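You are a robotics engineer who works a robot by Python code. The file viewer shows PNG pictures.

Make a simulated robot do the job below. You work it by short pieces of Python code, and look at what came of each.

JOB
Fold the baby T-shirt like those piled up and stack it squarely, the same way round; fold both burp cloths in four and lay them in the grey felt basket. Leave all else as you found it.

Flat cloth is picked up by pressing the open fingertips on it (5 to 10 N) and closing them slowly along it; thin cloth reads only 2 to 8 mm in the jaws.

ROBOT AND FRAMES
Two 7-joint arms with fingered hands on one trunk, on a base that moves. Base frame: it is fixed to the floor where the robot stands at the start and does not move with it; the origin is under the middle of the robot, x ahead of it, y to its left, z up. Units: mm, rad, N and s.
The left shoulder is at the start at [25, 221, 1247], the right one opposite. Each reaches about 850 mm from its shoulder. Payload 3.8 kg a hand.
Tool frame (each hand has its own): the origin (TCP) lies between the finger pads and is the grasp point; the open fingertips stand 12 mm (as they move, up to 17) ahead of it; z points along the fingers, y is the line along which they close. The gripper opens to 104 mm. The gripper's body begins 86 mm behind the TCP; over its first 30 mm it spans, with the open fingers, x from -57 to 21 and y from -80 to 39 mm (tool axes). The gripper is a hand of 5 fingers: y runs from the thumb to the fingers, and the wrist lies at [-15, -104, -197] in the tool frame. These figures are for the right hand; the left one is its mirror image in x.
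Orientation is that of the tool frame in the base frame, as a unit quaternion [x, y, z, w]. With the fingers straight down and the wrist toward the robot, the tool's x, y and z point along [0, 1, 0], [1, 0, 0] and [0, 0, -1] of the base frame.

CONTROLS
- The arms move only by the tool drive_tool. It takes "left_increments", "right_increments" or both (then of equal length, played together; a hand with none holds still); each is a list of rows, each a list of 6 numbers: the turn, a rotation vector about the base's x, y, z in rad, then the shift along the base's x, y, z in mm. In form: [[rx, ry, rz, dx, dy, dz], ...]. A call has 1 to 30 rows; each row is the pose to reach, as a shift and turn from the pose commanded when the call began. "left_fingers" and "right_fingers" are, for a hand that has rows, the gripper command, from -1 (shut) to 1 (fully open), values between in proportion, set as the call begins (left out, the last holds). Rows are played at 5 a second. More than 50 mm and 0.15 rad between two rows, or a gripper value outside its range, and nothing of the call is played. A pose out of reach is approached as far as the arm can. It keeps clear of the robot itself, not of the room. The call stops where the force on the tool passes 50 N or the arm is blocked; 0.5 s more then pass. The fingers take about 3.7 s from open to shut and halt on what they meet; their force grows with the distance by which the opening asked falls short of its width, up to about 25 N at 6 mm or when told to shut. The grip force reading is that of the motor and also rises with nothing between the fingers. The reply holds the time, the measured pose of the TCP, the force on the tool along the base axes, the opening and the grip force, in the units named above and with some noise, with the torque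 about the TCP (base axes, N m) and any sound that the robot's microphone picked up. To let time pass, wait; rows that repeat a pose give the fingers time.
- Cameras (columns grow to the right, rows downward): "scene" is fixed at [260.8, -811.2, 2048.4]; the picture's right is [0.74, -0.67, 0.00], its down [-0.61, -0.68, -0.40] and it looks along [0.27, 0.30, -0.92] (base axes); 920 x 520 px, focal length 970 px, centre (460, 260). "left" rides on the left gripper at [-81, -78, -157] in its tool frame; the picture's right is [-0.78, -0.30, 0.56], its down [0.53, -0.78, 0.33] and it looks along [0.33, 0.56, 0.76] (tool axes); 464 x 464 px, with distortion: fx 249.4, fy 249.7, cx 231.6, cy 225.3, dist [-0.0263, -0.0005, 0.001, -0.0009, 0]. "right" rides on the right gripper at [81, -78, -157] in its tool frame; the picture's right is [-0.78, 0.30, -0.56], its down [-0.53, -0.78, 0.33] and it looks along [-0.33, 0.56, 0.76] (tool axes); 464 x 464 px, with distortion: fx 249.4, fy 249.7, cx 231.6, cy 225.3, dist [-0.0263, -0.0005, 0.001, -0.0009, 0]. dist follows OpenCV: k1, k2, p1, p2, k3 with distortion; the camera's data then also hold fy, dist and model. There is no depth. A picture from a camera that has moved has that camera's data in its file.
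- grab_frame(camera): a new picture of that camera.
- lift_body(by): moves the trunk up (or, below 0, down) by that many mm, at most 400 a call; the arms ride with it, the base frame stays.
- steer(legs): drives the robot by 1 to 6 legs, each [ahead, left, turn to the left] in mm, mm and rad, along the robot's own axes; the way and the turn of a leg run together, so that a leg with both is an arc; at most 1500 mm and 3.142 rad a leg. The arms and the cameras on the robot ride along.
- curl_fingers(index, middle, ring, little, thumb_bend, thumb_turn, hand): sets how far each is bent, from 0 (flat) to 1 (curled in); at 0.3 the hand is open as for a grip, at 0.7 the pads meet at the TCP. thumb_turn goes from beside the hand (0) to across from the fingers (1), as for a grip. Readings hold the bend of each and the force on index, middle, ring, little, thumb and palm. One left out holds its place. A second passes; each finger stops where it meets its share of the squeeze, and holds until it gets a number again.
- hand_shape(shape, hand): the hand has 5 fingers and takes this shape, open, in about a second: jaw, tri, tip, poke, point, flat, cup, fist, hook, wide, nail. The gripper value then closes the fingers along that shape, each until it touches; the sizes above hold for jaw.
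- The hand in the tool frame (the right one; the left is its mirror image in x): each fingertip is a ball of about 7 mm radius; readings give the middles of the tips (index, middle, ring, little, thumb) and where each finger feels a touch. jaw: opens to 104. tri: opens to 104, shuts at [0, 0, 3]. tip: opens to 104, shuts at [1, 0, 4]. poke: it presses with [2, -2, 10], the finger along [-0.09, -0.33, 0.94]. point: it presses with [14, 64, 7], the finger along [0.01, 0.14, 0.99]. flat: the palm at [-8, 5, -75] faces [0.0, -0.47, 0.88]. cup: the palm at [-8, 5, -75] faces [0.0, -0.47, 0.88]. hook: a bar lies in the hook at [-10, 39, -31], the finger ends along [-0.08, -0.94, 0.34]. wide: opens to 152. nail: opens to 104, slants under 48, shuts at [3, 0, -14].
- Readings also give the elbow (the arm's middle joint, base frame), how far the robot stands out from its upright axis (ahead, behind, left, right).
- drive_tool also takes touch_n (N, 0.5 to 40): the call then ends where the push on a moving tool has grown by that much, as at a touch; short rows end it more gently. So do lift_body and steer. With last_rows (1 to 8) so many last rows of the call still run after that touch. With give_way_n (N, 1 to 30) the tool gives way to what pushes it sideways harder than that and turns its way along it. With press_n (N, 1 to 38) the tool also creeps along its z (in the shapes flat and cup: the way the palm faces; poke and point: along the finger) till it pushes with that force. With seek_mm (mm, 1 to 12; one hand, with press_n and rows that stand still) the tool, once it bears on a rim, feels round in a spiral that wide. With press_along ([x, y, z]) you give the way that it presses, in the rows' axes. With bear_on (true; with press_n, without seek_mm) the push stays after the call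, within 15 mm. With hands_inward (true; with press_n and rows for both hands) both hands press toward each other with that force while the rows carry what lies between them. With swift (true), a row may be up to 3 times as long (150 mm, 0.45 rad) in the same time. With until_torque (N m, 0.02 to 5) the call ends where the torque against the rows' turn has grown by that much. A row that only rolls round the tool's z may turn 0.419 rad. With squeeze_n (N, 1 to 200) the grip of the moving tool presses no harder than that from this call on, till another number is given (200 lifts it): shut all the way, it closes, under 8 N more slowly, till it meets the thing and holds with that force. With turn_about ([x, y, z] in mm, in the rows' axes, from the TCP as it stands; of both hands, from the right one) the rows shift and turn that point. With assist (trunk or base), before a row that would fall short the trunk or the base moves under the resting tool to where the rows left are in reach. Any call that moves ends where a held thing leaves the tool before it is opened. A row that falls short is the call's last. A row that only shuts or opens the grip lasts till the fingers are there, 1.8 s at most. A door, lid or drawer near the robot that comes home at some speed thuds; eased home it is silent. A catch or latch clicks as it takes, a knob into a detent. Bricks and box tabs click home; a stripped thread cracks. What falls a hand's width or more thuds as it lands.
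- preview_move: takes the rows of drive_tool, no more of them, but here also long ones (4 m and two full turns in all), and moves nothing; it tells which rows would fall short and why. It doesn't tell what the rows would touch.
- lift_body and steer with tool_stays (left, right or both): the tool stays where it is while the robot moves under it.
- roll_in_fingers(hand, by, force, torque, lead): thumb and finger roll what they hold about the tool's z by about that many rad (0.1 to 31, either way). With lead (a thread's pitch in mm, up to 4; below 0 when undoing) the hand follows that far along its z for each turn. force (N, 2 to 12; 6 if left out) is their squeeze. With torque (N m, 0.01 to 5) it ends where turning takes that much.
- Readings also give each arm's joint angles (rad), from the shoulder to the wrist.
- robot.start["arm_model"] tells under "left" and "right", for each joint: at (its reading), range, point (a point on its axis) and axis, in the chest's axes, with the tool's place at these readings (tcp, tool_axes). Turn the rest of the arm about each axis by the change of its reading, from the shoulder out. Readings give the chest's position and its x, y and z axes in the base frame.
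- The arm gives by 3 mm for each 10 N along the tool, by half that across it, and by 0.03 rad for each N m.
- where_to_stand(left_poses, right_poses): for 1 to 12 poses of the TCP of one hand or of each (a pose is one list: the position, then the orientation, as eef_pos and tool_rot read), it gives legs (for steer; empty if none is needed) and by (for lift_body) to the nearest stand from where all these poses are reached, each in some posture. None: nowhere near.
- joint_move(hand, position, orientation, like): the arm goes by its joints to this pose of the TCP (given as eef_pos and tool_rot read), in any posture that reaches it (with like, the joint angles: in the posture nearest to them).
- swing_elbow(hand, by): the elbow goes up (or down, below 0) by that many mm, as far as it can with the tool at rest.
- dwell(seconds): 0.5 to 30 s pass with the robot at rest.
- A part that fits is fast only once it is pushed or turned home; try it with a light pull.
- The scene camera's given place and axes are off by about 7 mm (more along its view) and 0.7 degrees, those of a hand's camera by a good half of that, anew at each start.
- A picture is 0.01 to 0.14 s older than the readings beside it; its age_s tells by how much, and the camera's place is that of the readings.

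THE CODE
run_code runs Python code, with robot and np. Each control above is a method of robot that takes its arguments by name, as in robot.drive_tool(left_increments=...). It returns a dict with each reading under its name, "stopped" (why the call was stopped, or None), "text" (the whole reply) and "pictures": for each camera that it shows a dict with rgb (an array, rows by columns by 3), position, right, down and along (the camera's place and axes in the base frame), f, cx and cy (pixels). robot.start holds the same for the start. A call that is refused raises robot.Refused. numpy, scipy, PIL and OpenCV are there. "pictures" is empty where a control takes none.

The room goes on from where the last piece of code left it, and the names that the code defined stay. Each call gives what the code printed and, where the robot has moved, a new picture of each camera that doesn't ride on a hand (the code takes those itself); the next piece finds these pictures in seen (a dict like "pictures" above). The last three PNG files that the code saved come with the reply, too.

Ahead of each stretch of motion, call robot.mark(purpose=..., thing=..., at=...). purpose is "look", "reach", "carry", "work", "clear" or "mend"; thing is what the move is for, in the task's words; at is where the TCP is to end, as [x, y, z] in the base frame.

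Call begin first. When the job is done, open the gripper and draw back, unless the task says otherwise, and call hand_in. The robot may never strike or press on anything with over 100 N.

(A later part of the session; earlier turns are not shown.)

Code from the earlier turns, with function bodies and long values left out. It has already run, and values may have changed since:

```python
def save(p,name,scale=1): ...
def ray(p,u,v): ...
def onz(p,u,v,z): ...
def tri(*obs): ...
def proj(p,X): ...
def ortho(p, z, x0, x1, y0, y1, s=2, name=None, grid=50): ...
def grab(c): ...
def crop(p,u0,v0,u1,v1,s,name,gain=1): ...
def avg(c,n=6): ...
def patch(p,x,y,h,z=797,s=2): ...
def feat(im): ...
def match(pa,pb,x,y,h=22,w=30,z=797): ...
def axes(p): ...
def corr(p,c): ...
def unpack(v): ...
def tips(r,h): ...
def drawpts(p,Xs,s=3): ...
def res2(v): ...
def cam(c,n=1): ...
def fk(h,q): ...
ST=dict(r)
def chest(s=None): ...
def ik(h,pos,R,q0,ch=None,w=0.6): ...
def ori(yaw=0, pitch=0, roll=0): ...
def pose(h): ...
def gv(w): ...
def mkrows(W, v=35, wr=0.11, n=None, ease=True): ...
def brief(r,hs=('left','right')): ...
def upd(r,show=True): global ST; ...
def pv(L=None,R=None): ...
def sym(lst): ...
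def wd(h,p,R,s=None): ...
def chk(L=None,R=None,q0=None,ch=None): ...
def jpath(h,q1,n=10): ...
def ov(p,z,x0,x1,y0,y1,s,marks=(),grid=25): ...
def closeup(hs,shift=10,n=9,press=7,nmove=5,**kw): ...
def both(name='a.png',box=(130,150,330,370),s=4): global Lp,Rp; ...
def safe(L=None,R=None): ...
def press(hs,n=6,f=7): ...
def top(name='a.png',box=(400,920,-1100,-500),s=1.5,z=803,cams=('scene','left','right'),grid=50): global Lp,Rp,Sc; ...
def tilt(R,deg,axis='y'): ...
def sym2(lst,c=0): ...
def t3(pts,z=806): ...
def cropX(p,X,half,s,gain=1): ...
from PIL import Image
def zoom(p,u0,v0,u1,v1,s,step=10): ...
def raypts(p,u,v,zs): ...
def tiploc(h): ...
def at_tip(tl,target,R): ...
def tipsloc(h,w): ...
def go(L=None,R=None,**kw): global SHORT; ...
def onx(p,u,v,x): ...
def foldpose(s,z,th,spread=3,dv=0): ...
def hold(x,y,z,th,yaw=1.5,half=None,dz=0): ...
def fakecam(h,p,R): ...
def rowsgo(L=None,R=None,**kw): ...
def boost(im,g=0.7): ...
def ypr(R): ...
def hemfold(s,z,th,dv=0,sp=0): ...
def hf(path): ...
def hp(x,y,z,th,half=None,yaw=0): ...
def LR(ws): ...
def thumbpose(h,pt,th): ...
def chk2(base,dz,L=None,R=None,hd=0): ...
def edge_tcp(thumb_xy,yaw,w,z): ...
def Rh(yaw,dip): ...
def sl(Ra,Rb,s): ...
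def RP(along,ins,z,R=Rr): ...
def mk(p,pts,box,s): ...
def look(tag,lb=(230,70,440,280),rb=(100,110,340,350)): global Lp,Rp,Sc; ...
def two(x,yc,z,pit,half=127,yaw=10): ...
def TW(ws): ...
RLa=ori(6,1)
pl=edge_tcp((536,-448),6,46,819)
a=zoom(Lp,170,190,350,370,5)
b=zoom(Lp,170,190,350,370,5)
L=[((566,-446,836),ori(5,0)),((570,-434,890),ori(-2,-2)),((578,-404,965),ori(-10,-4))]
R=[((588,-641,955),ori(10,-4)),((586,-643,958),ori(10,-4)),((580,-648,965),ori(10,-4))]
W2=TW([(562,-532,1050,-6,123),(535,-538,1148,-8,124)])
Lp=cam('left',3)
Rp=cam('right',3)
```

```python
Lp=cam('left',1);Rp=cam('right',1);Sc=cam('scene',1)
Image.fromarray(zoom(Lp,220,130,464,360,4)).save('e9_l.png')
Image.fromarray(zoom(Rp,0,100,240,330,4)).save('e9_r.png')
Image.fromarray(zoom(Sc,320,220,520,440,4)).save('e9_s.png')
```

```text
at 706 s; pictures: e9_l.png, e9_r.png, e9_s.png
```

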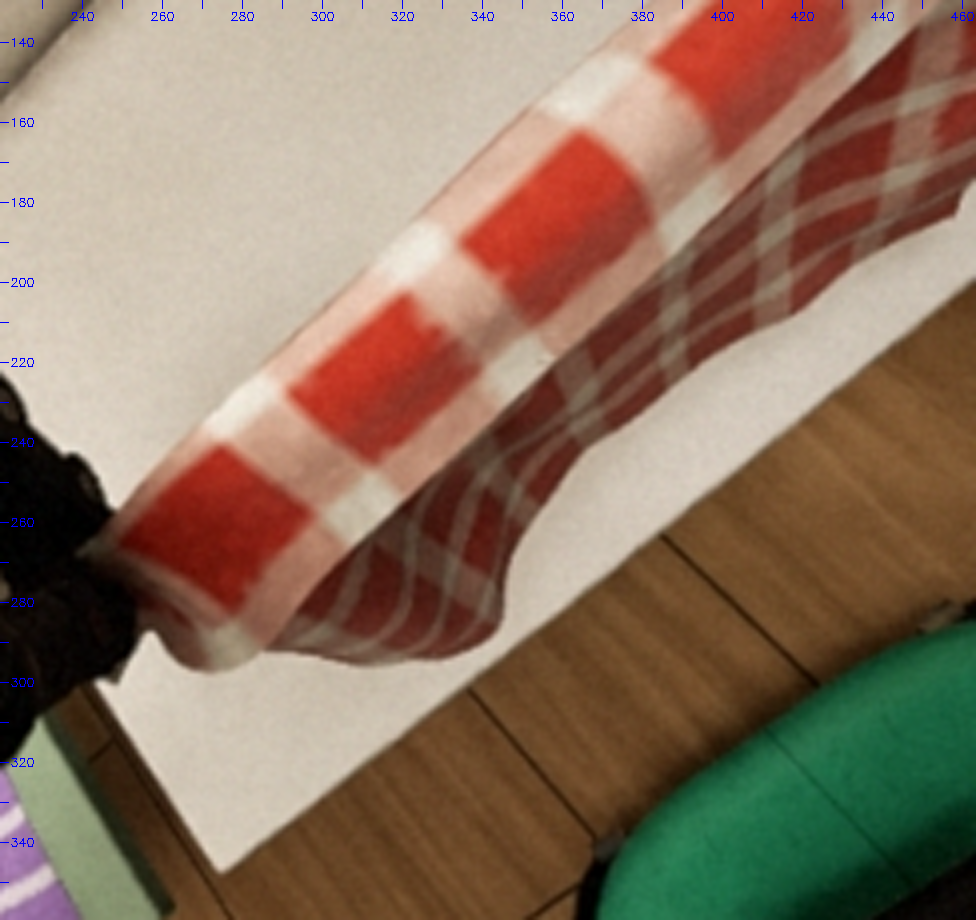

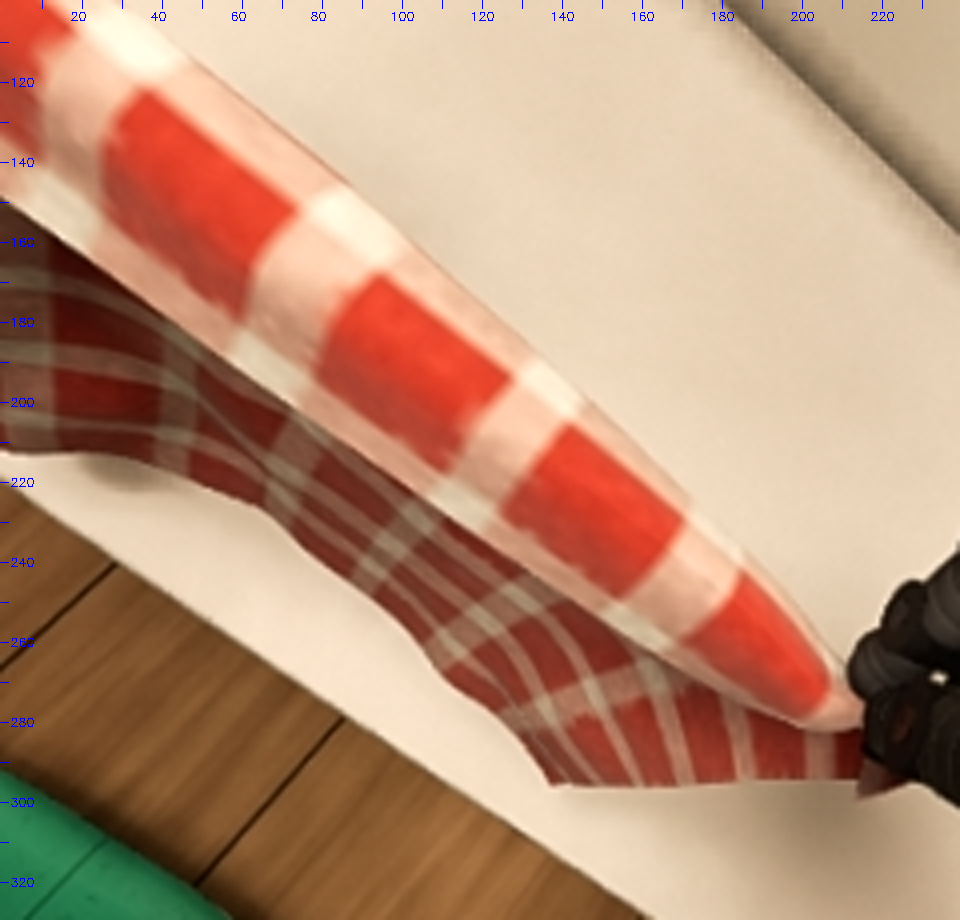

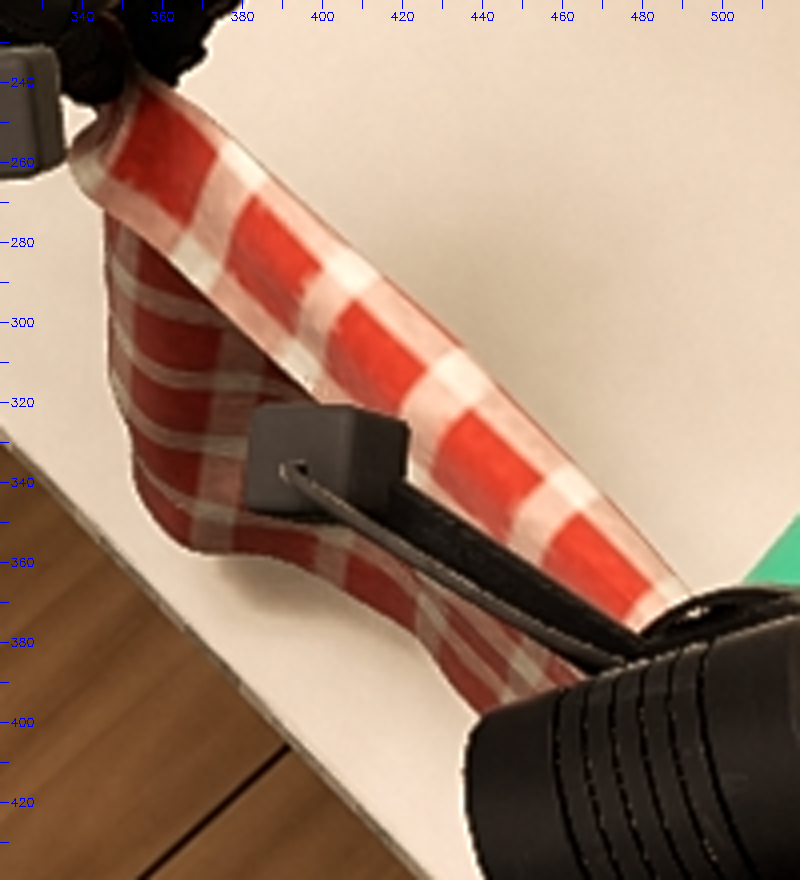

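```python
for nm,l,s in [('1',(343,284),(372,357)),('2',(351,259),(402,362)),('3',(366,240),(427,381)),('side a',(303,293),(346,286)),('side b',(320,295),(348,310))]:
    print(nm,tri((Lp,*l),(Sc,*s)))
for nm,l,r in [('8',(459,183),(137,295)),('7',(437,192),(127,280)),('6',(414,208),(108,264)),('5',(388,225),(89,246)),('4',(366,240),(68,228))]:
    print(nm,tri((Lp,*l),(Rp,*r)))
for nm,l,r in [('7',(457,183),(127,280)),('6',(437,192),(108,264)),('5',(414,208),(89,246)),('4',(388,225),(68,228)),('3',(366,240),(43,217)),('2',(351,259),(6,212))]:
    print(nm,tri((Lp,*l),(Rp,*r)))
print(onz(Rp,137,295,875))
print(tiploc('right').round(1))
```

```text
1 (array([ 437.1, -442.2,  872.3]), [0.2, 0.2])
2 (array([ 457.7, -478.1,  890.1]), [0.7, 0.7])
3 (array([ 467.4, -514.6,  877.3]), [0.3, 0.3])
side a (array([ 433. , -431.5, 1094.8]), [1.2, 1.2])
side b (array([ 429.2, -429.9, 1028.5]), [0.2, 0.2])
8 (array([ 447.8, -660.7,  872.7]), [1.5, 1.5])
7 (array([ 456.3, -632.2,  876.6]), [1.5, 1.5])
6 (array([ 457.4, -593.3,  885.1]), [1.8, 1.8])
5 (array([ 462.9, -553.7,  873.5]), [1.9, 1.9])
4 (array([ 464.4, -514.4,  879.8]), [2.3, 2.3])
7 (array([ 442.8, -624.5,  959.2]), [1.7, 1.7])
6 (array([ 442.5, -592.9,  990.7]), [0.4, 0.4])
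5 (array([ 444.1, -564.2,  996.5]), [0.1, 0.1])
4 (array([ 447. , -534.3,  991.3]), [0.7, 0.7])
3 (array([ 445.4, -506.7,  985.6]), [5.2, 5.2])
2 (array([ 432.2, -481. ,  994.6]), [11.0, 11.0])
[ 446.0164 -660.3267  875.    ]
[[  8.2   4.1   5.8]
 [-11.4   2.6   1.7]
 [-26.7   0.3   0.5]
 [-42.7   1.9 -11.5]
 [  1.   -3.2   2.6]]
at 706 s; pictures: none, as the robot has not moved
```

```python
print('L/S');
for l,s in [((280,231),(380,261)),((323,193),(406,286)),((368,152),(433,312)),((310,256),(369,284)),((348,223),(394,312))]:
    print(tri((Lp,*l),(Sc,*s)))
print('R/S')
for r,s in [((32,108),(433,312)),((88,155),(462,341)),((138,197),(487,365)),((32,108),(462,341)),((88,155),(487,365))]:
    print(tri((Rp,*r),(Sc,*s)))
for r in [(32,108),(88,155),(138,197),(180,235),(213,298)]: print(onz(Rp,*r,1140).round(0))
print(tips(ST,'right').round(0),tips(ST,'left').round(0))
im=zoom(Rp,160,225,260,315,10); Image.fromarray((255*(im/255.)**0.6).astype(np.uint8)).save('f0_r.png')
im=zoom(Lp,200,225,320,325,9); Image.fromarray((255*(im/255.)**0.6).astype(np.uint8)).save('f0_l.png')
```

```text
L/S
(array([ 465.9, -457.3, 1152.8]), [1.1, 1.1])
(array([ 467.2, -495.3, 1151. ]), [1.8, 1.8])
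(array([ 469.5, -533.4, 1147.3]), [2.0, 2.0])
(array([ 445.7, -459.7, 1128.6]), [1.4, 1.4])
(array([ 448.6, -496. , 1115.6]), [0.3, 0.3])
R/S
(array([ 439. , -556. , 1241.9]), [11.8, 11.8])
(array([ 456.9, -567.5, 1186.3]), [18.6, 18.6])
(array([ 512.3, -572.4, 1014.8]), [9.9, 9.9])
(array([ 406.1, -619.2, 1349.6]), [20.5, 20.5])
(array([ 414.8, -621.5, 1322.7]), [32.4, 32.4])
[ 468. -493. 1140.]
[ 469. -535. 1140.]
[ 470. -576. 1140.]
[ 469. -616. 1140.]
[ 448. -665. 1140.]
[[ 470. -653. 1141.]
 [ 472. -673. 1145.]
 [ 473. -688. 1147.]
 [ 479. -703. 1159.]
 [ 464. -662. 1145.]] [[ 468. -419. 1142.]
 [ 469. -405. 1143.]
 [ 471. -387. 1147.]
 [ 477. -371. 1158.]
 [ 456. -412. 1145.]]
at 706 s; pictures: f0_r.png, f0_l.png
```

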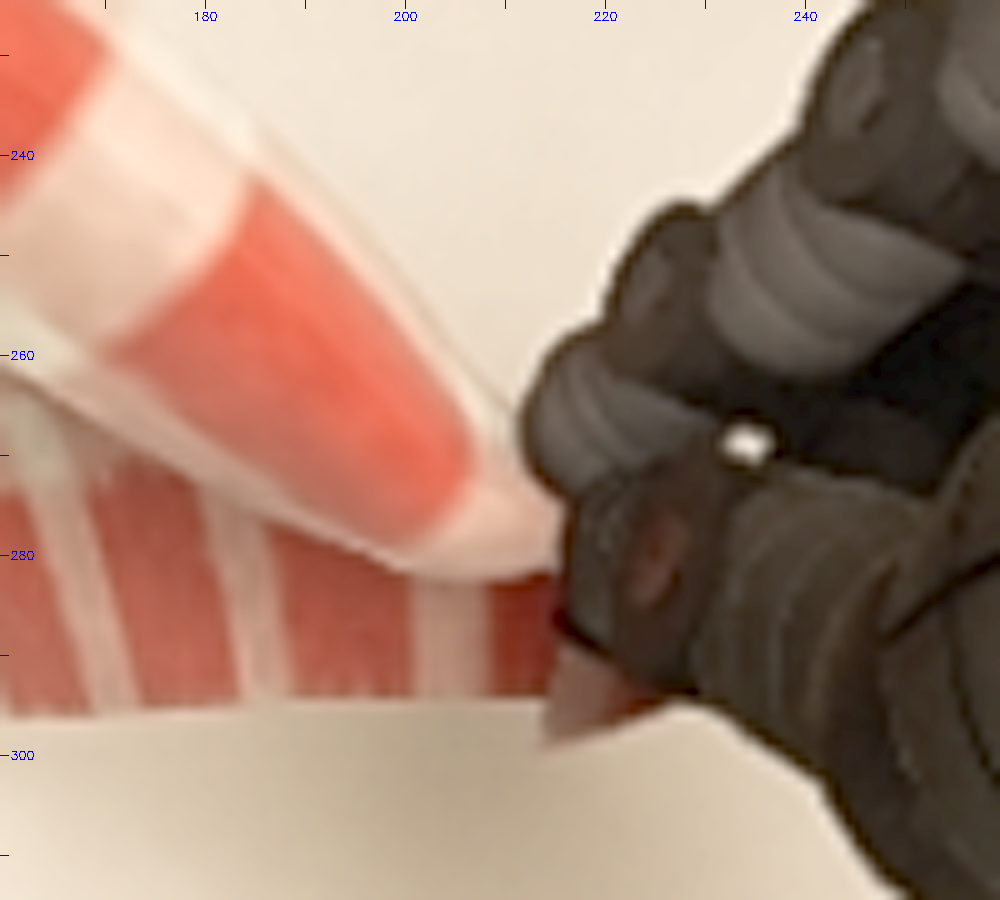

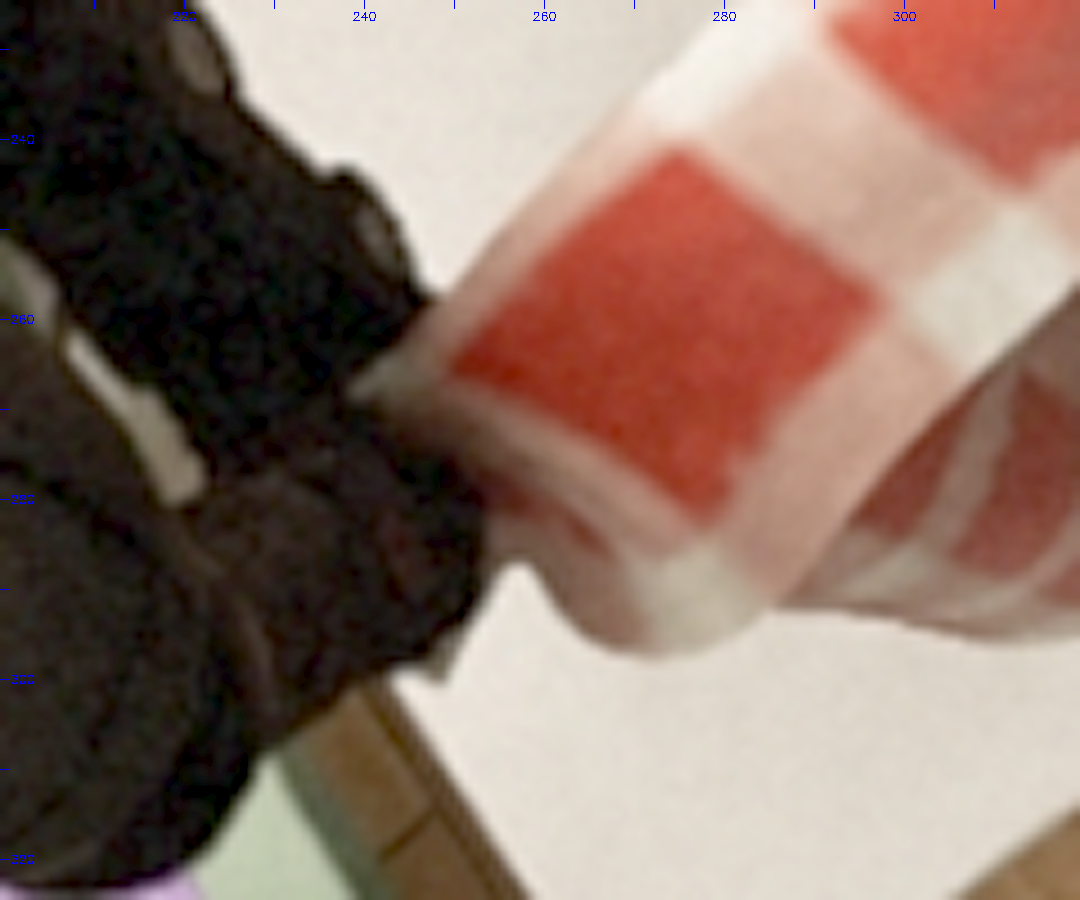

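```python
robot.mark(purpose='work',thing='red burp cloth, lay the lower half down',at=[650,-440,915])
W=TW([(455,-528,1095,-8,124),(458,-540,1066,-8,124),(490,-566,1046,-6,124),(560,-574,1005,-4,124)])
if safe(**W): go(**W,n=17)
print(tiploc('right').round(1)[[0,1,4]])
top('f1_top.png', box=(380,700,-760,-340), s=1.5)
Image.fromarray(np.hstack([Lp['rgb'],Rp['rgb']])).resize((1856,928),Image.LANCZOS).save('f1_h.png')
```

```text
t 710.3 stopped: None
  left [558.5, -450.0, 1005.6] ypr [-10.  -4.  -0.] F [-0.2, 0.0, -0.2] w 0.0 g 25.5 ff [0.1, 0.0, 0.1, 0.1, 0.1, 0.0] q [1.35, 0.59, -1.17, 1.88, 0.9, -1.53, 0.96] el [329.0, -135.2, 1122.9]
  right [558.1, -697.9, 1005.2] ypr [10. -4.  0.] F [-0.1, 0.3, 0.3] w 0.0 g 24.9 ff [0.0, 0.0, 0.0, 0.0, 0.0, 0.0] q [1.66, 1.12, -1.51, 2.01, 1.19, -1.19, 0.8] el [244.9, -967.9, 1193.0]
   left joints allow a turn about the tool's z of: [2.443, -2.443] | right joints allow a turn about the tool's z of: [2.618, -3.316]
[[  8.2   4.1   5.8]
 [-10.9   2.9   1.9]
 [  1.   -3.2   2.6]]
at 711 s; pictures: scene, f1_top.png, f1_h.png
```

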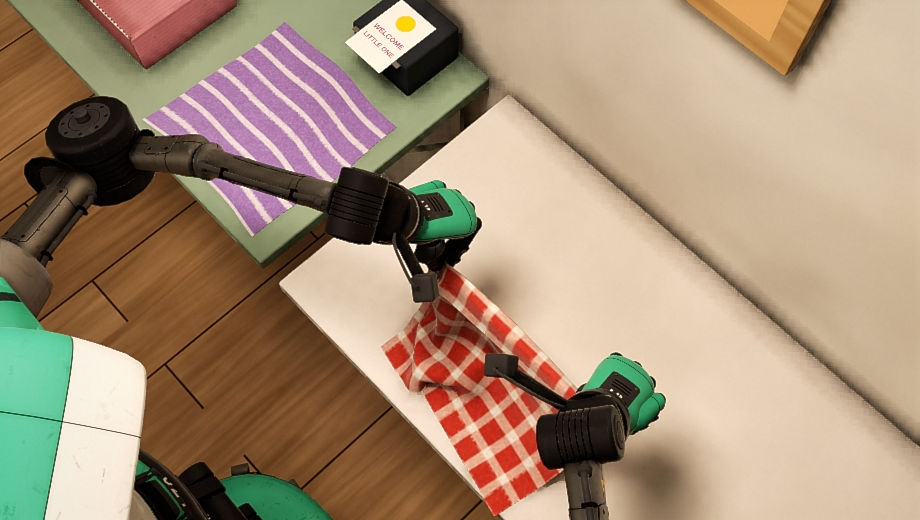

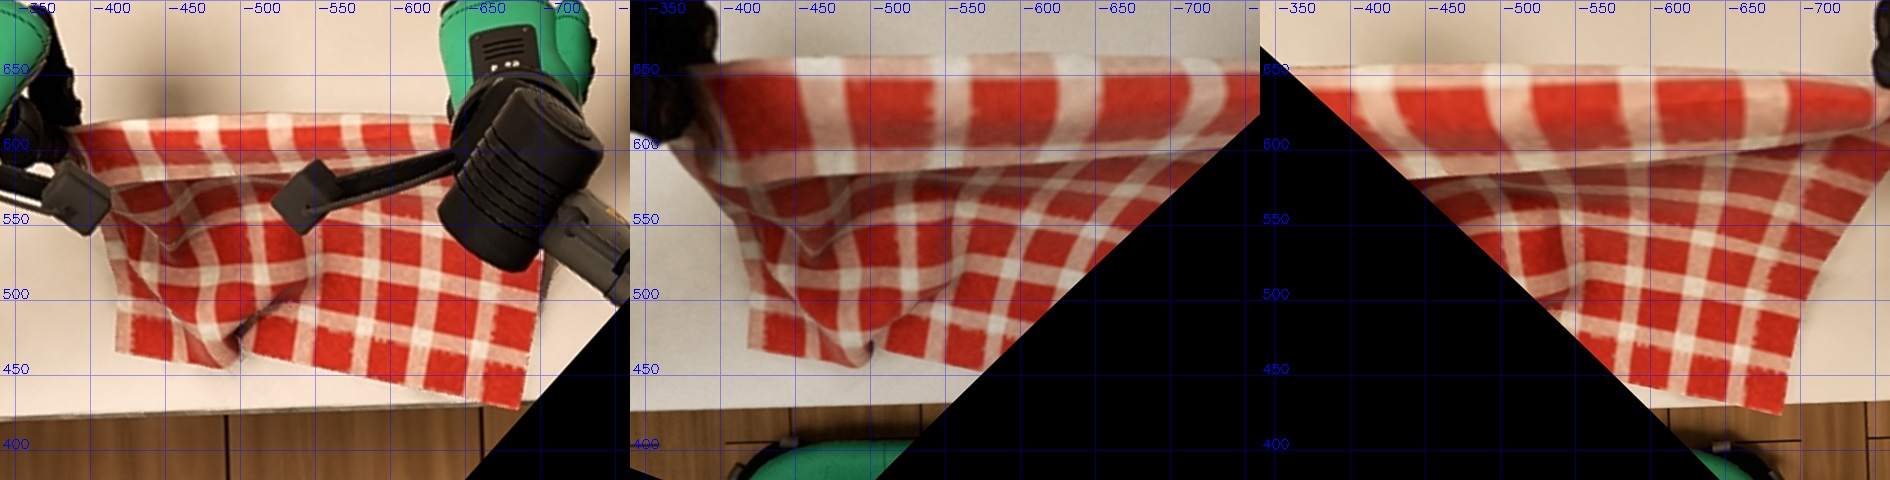

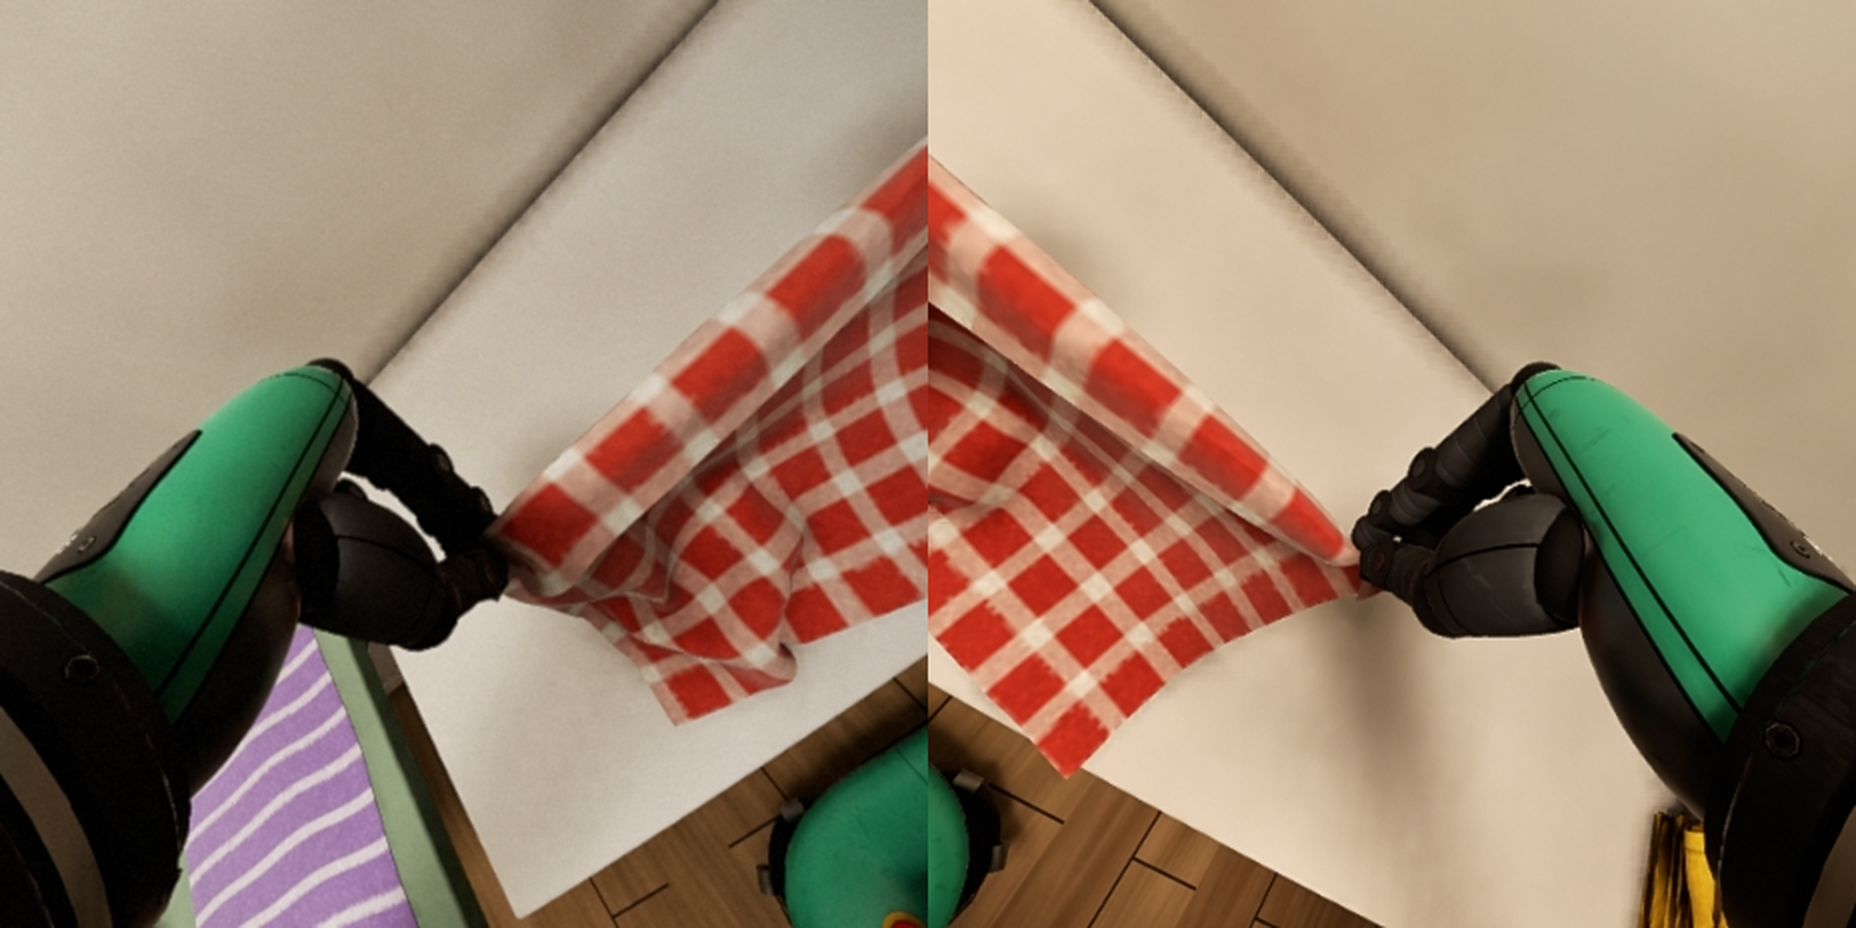

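```python
robot.mark(purpose='work',thing='red burp cloth, lay the lower half down',at=[745,-440,905])
W=TW([(640,-570,968,0,124),(700,-566,935,6,124),(748,-564,905,10,124)])
chk(**W)
if safe(**W): go(**W,n=13)
print(tiploc('right').round(1)[[0,1,4]])
top('f2_top.png', box=(420,820,-760,-340), s=1.5)
Image.fromarray(np.hstack([Lp['rgb'],Rp['rgb']])).resize((1856,928),Image.LANCZOS).save('f2_h.png')
```

```text
l [ 640 -446  968] d 478 [ 1.4   0.53 -1.31  1.59  0.86 -1.26  0.88] 0.0 [ 341. -153. 1131.]
l [ 700 -442  935] d 519 [ 1.33  0.44 -1.3   1.37  0.74 -1.06  0.81] 0.0 [ 345. -176. 1111.]
l [ 748 -440  905] d 559 [ 1.28  0.33 -1.25  1.11  0.66 -0.89  0.72] 0.0 [ 350. -208. 1094.]
r [ 640 -694  968] d 454 [ 1.46  0.93 -1.39  1.71  1.06 -1.08  0.69] 0.0 [ 285. -935. 1159.]
r [ 700 -690  935] d 498 [ 1.32  0.79 -1.29  1.48  0.92 -0.93  0.63] 0.0 [ 304. -906. 1124.]
r [ 748 -688  905] d 540 [ 1.23  0.65 -1.2   1.24  0.84 -0.8   0.52] 0.0 [ 320. -872. 1098.]
t 713.6 stopped: None
  left [748.3, -440.8, 904.4] ypr [-10.  10.   0.] F [0.0, 0.2, -0.5] w 0.0 g 25.0 ff [0.1, 0.1, 0.0, 0.0, 0.0, 0.0] q [1.26, 0.33, -1.22, 1.12, 0.63, -0.9, 0.7] el [348.0, -208.0, 1088.1]
  right [748.7, -687.5, 905.3] ypr [10. 10. -0.] F [0.2, -0.6, 0.5] w 0.0 g 25.1 ff [0.0, 0.0, 0.0, 0.0, 0.0, 0.1] q [1.47, 0.68, -1.58, 1.24, 0.99, -0.68, 0.67] el [330.9, -878.1, 1143.0]
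   left joints allow a turn about the tool's z of: [1.047, -1.047] | right joints allow a turn about the tool's z of: [1.571, -0.175]
[[  7.2   1.    4. ]
 [-10.9   2.9   1.9]
 [ -0.1  -3.    2.1]]
at 714 s; pictures: scene, f2_top.png, f2_h.png
```

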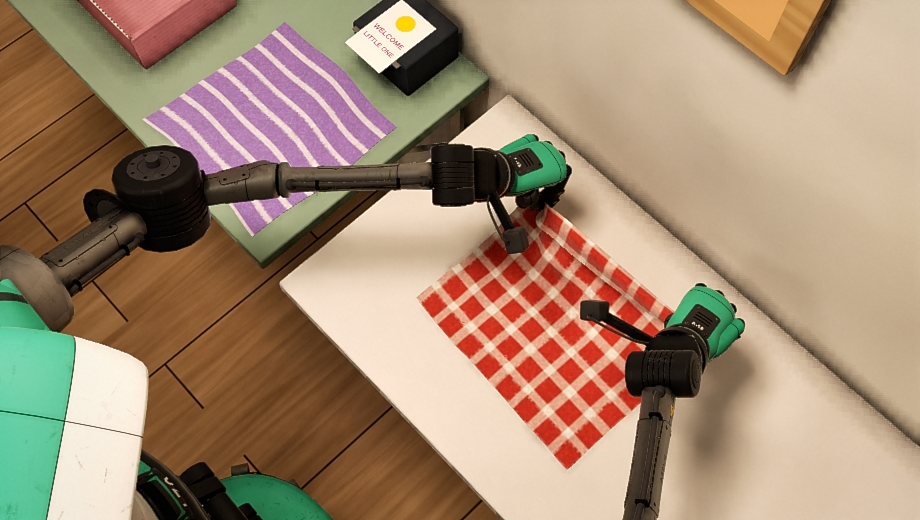

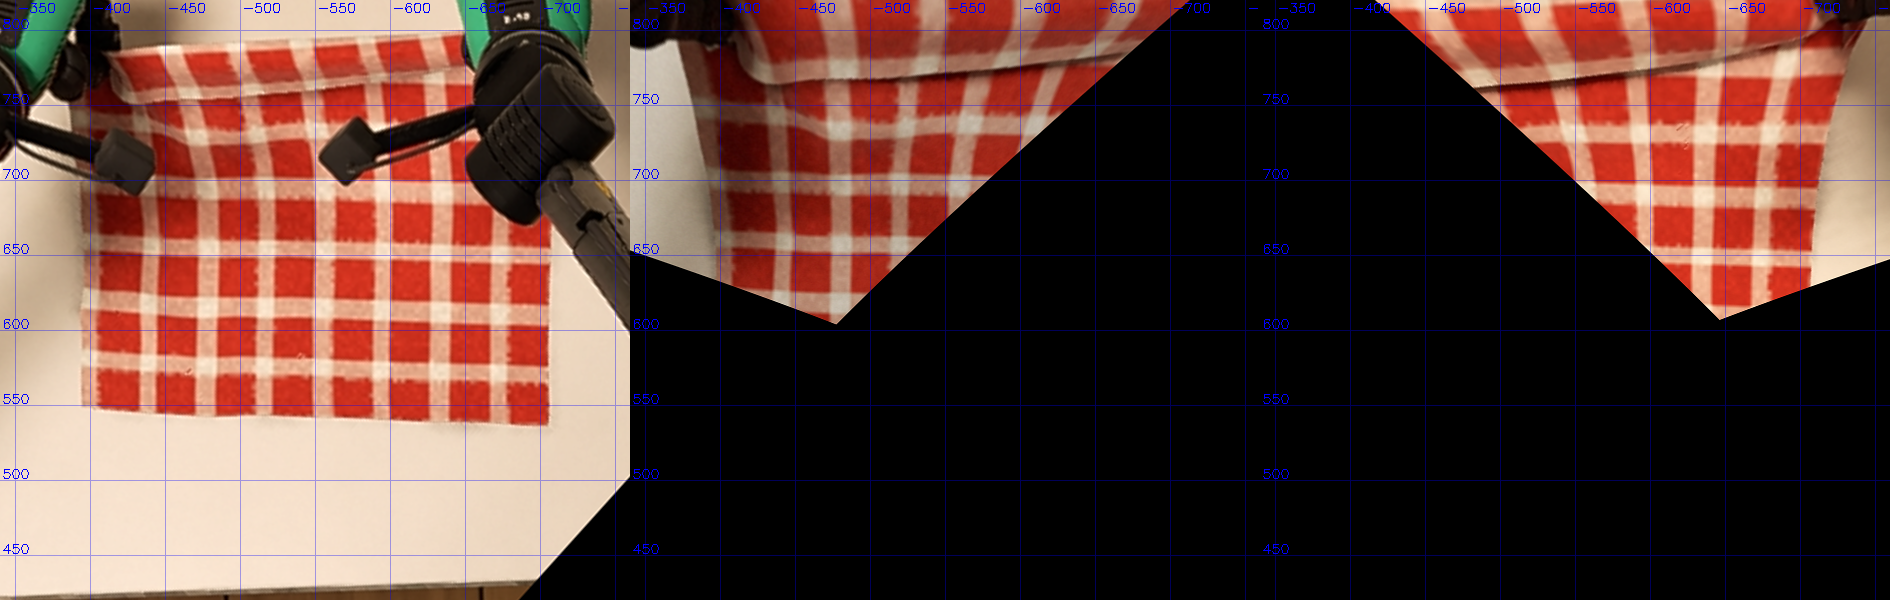

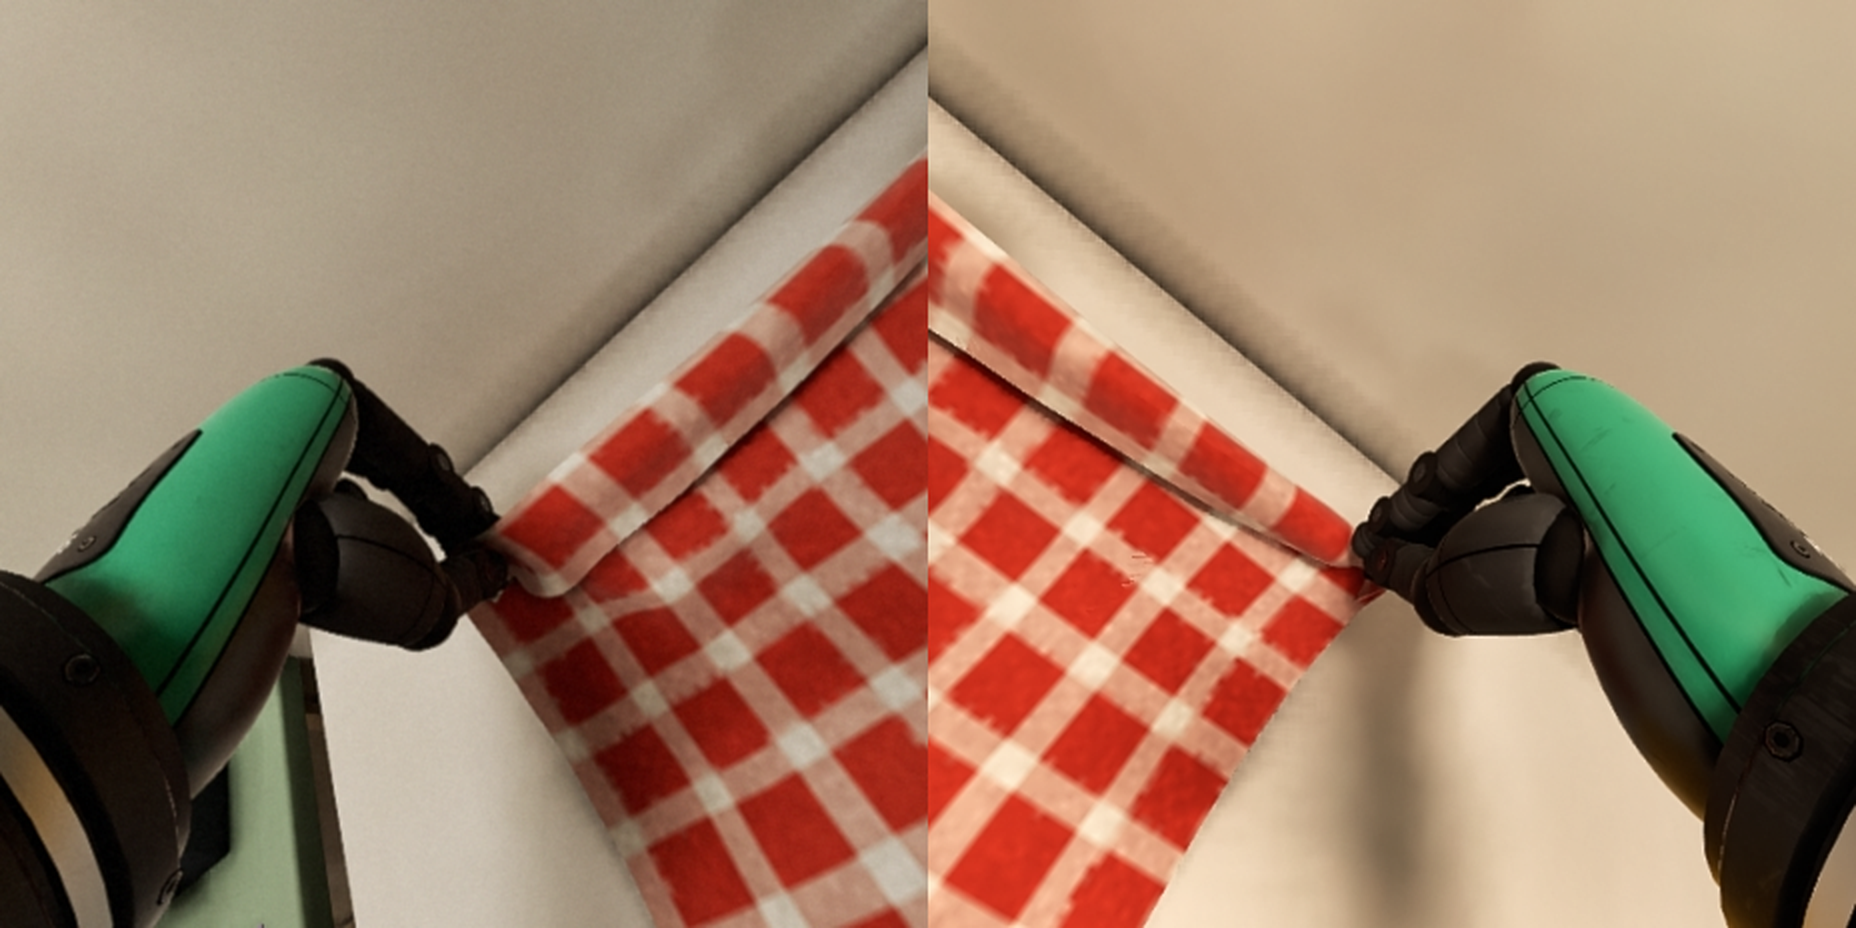

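```python
robot.mark(purpose='work',thing='red burp cloth, first fold',at=[603,-432,822])
L=[((716,-437,912),ori(-10,6)),((672,-434,900),ori(-10,2)),((630,-432,870),ori(-10,-1)),((602,-432,838),ori(-10,-2))]
R=[((710,-685,914),ori(10,6)),((662,-682,902),ori(10,2)),((616,-680,871),ori(10,-1)),((583,-679,837),ori(10,-2))]
if safe(L=L,R=R): go(L=L,R=R,n=14)
top('f3_top.png', box=(480,760,-740,-360), s=1.65)
Image.fromarray(np.hstack([Lp['rgb'],Rp['rgb']])).resize((1856,928),Image.LANCZOS).save('f3_h.png')
```

```text
t 717.3 stopped: None
  left [601.5, -431.1, 839.1] ypr [-10.  -2.   0.] F [-0.1, 0.0, -0.1] w 0.0 g 25.5 ff [0.0, 0.1, 0.0, 0.0, 0.0, 0.0] q [1.1, 0.57, -1.29, 1.64, 0.63, -1.15, 0.92] el [306.1, -141.1, 1059.1]
  right [582.2, -678.7, 837.1] ypr [10. -2.  0.] F [0.4, -0.1, 0.1] w 0.0 g 25.1 ff [0.0, 0.0, 0.1, 0.0, 0.0, 0.0] q [1.4, 0.96, -1.69, 1.82, 0.8, -0.88, 1.0] el [273.9, -940.1, 1136.8]
   left joints allow a turn about the tool's z of: [1.92, -1.92] | right joints allow a turn about the tool's z of: [2.967, -2.443]
at 717 s; pictures: scene, f3_top.png, f3_h.png
```

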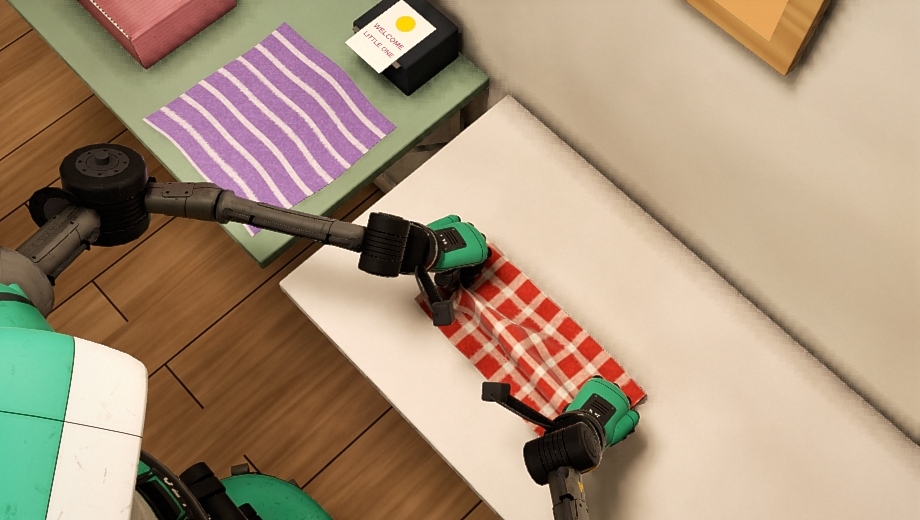

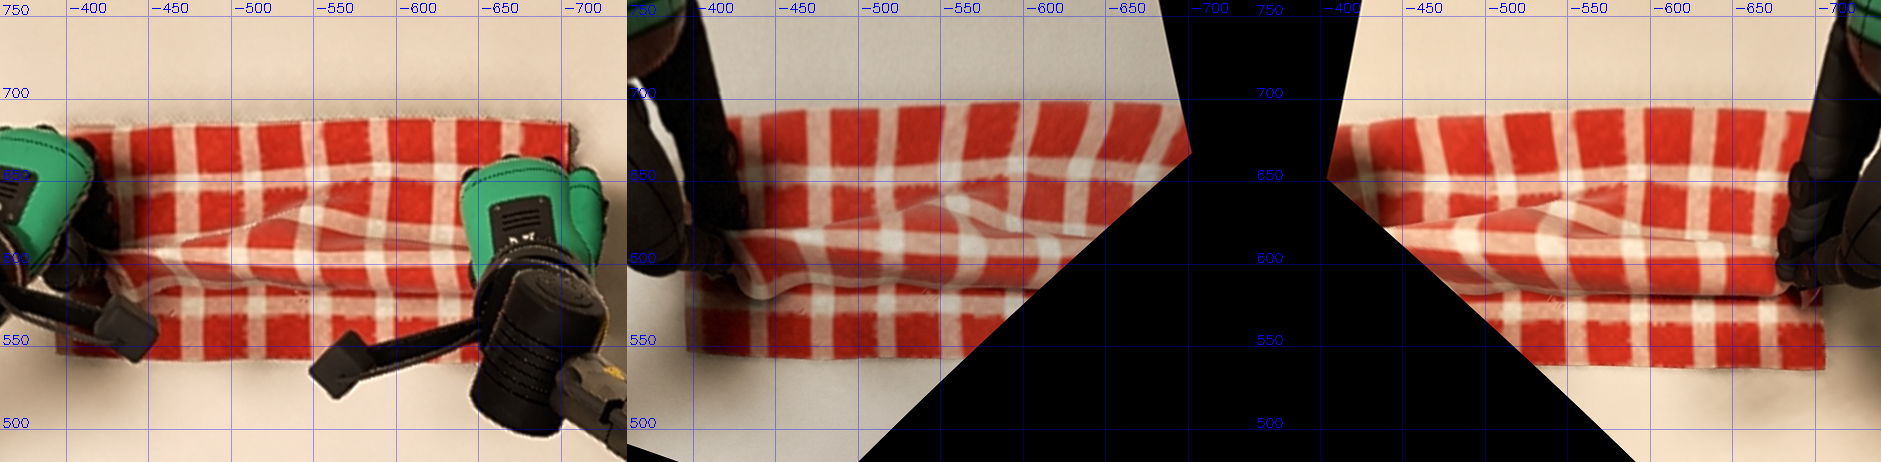

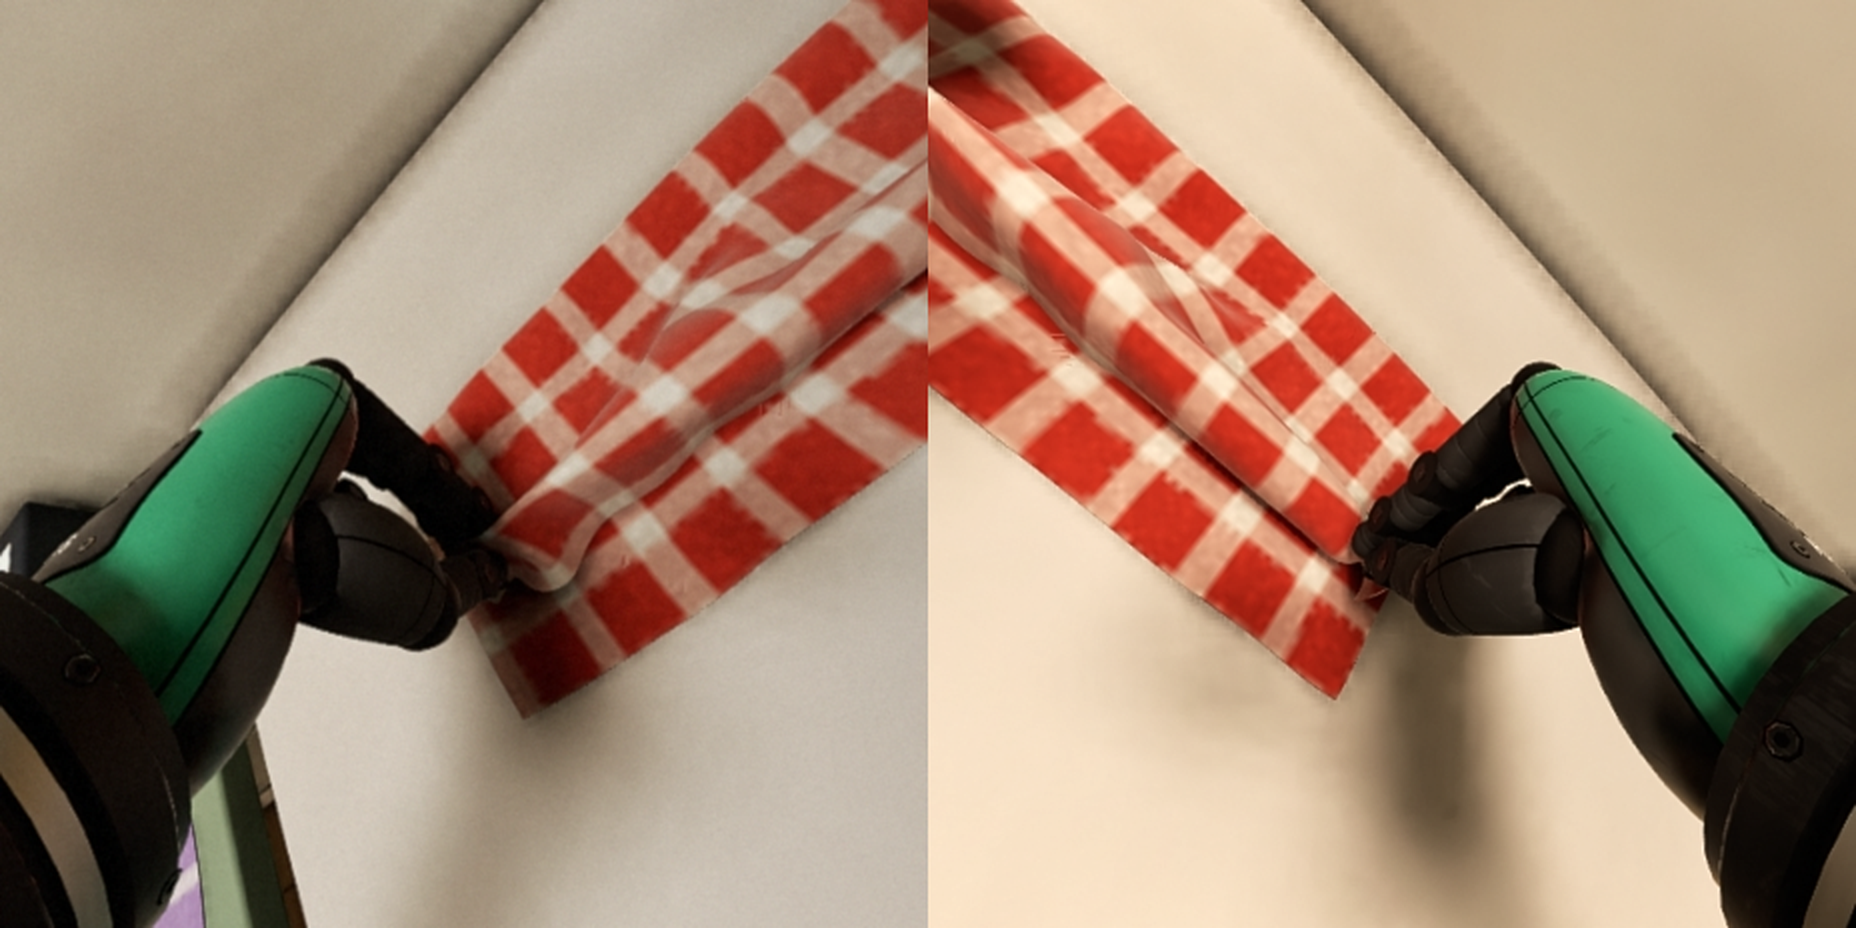

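```python
robot.mark(purpose='mend',thing='red burp cloth, curled margin',at=[565,-432,855])
L=[((600,-432,858),ori(-10,-8)),((582,-432,866),ori(-10,-18)),((566,-432,858),ori(-10,-24))]
R=[((584,-679,856),ori(10,-8)),((568,-679,864),ori(10,-18)),((553,-679,855),ori(10,-24))]
if safe(L=L,R=R): go(L=L,R=R,n=8)
print(tiploc('right').round(1)[[0,1,4]])
top('f4_top.png', box=(480,760,-740,-360), s=1.65)
Image.fromarray(np.hstack([Lp['rgb'],Rp['rgb']])).resize((1856,928),Image.LANCZOS).save('f4_h.png')
Image.fromarray(zoom(Sc,400,225,660,480,4)).save('f4_s.png')
```

```text
t 719.4 stopped: None
  left [566.8, -431.8, 857.1] ypr [-10. -24.   0.] F [-0.5, -0.3, 0.3] w 0.0 g 25.0 ff [0.1, 0.1, 0.0, 0.0, 0.1, 0.1] q [1.21, 0.46, -1.26, 1.45, 1.0, -1.44, 0.75] el [332.0, -171.9, 1078.9]
  right [553.7, -679.6, 855.0] ypr [ 10. -24.  -0.] F [0.8, 1.3, -0.3] w 0.0 g 24.7 ff [0.1, 0.1, 0.0, 0.0, 0.1, 0.0] q [1.5, 0.83, -1.68, 1.63, 1.29, -1.18, 0.71] el [305.0, -914.0, 1153.1]
   left joints allow a turn about the tool's z of: [1.571, -1.571] | right joints allow a turn about the tool's z of: [2.094, -1.745]
[[ 6.9  1.7  3.6]
 [-9.6  4.3  2.8]
 [ 0.  -1.9  1.6]]
at 720 s; pictures: scene, f4_top.png, f4_h.png, f4_s.png
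```

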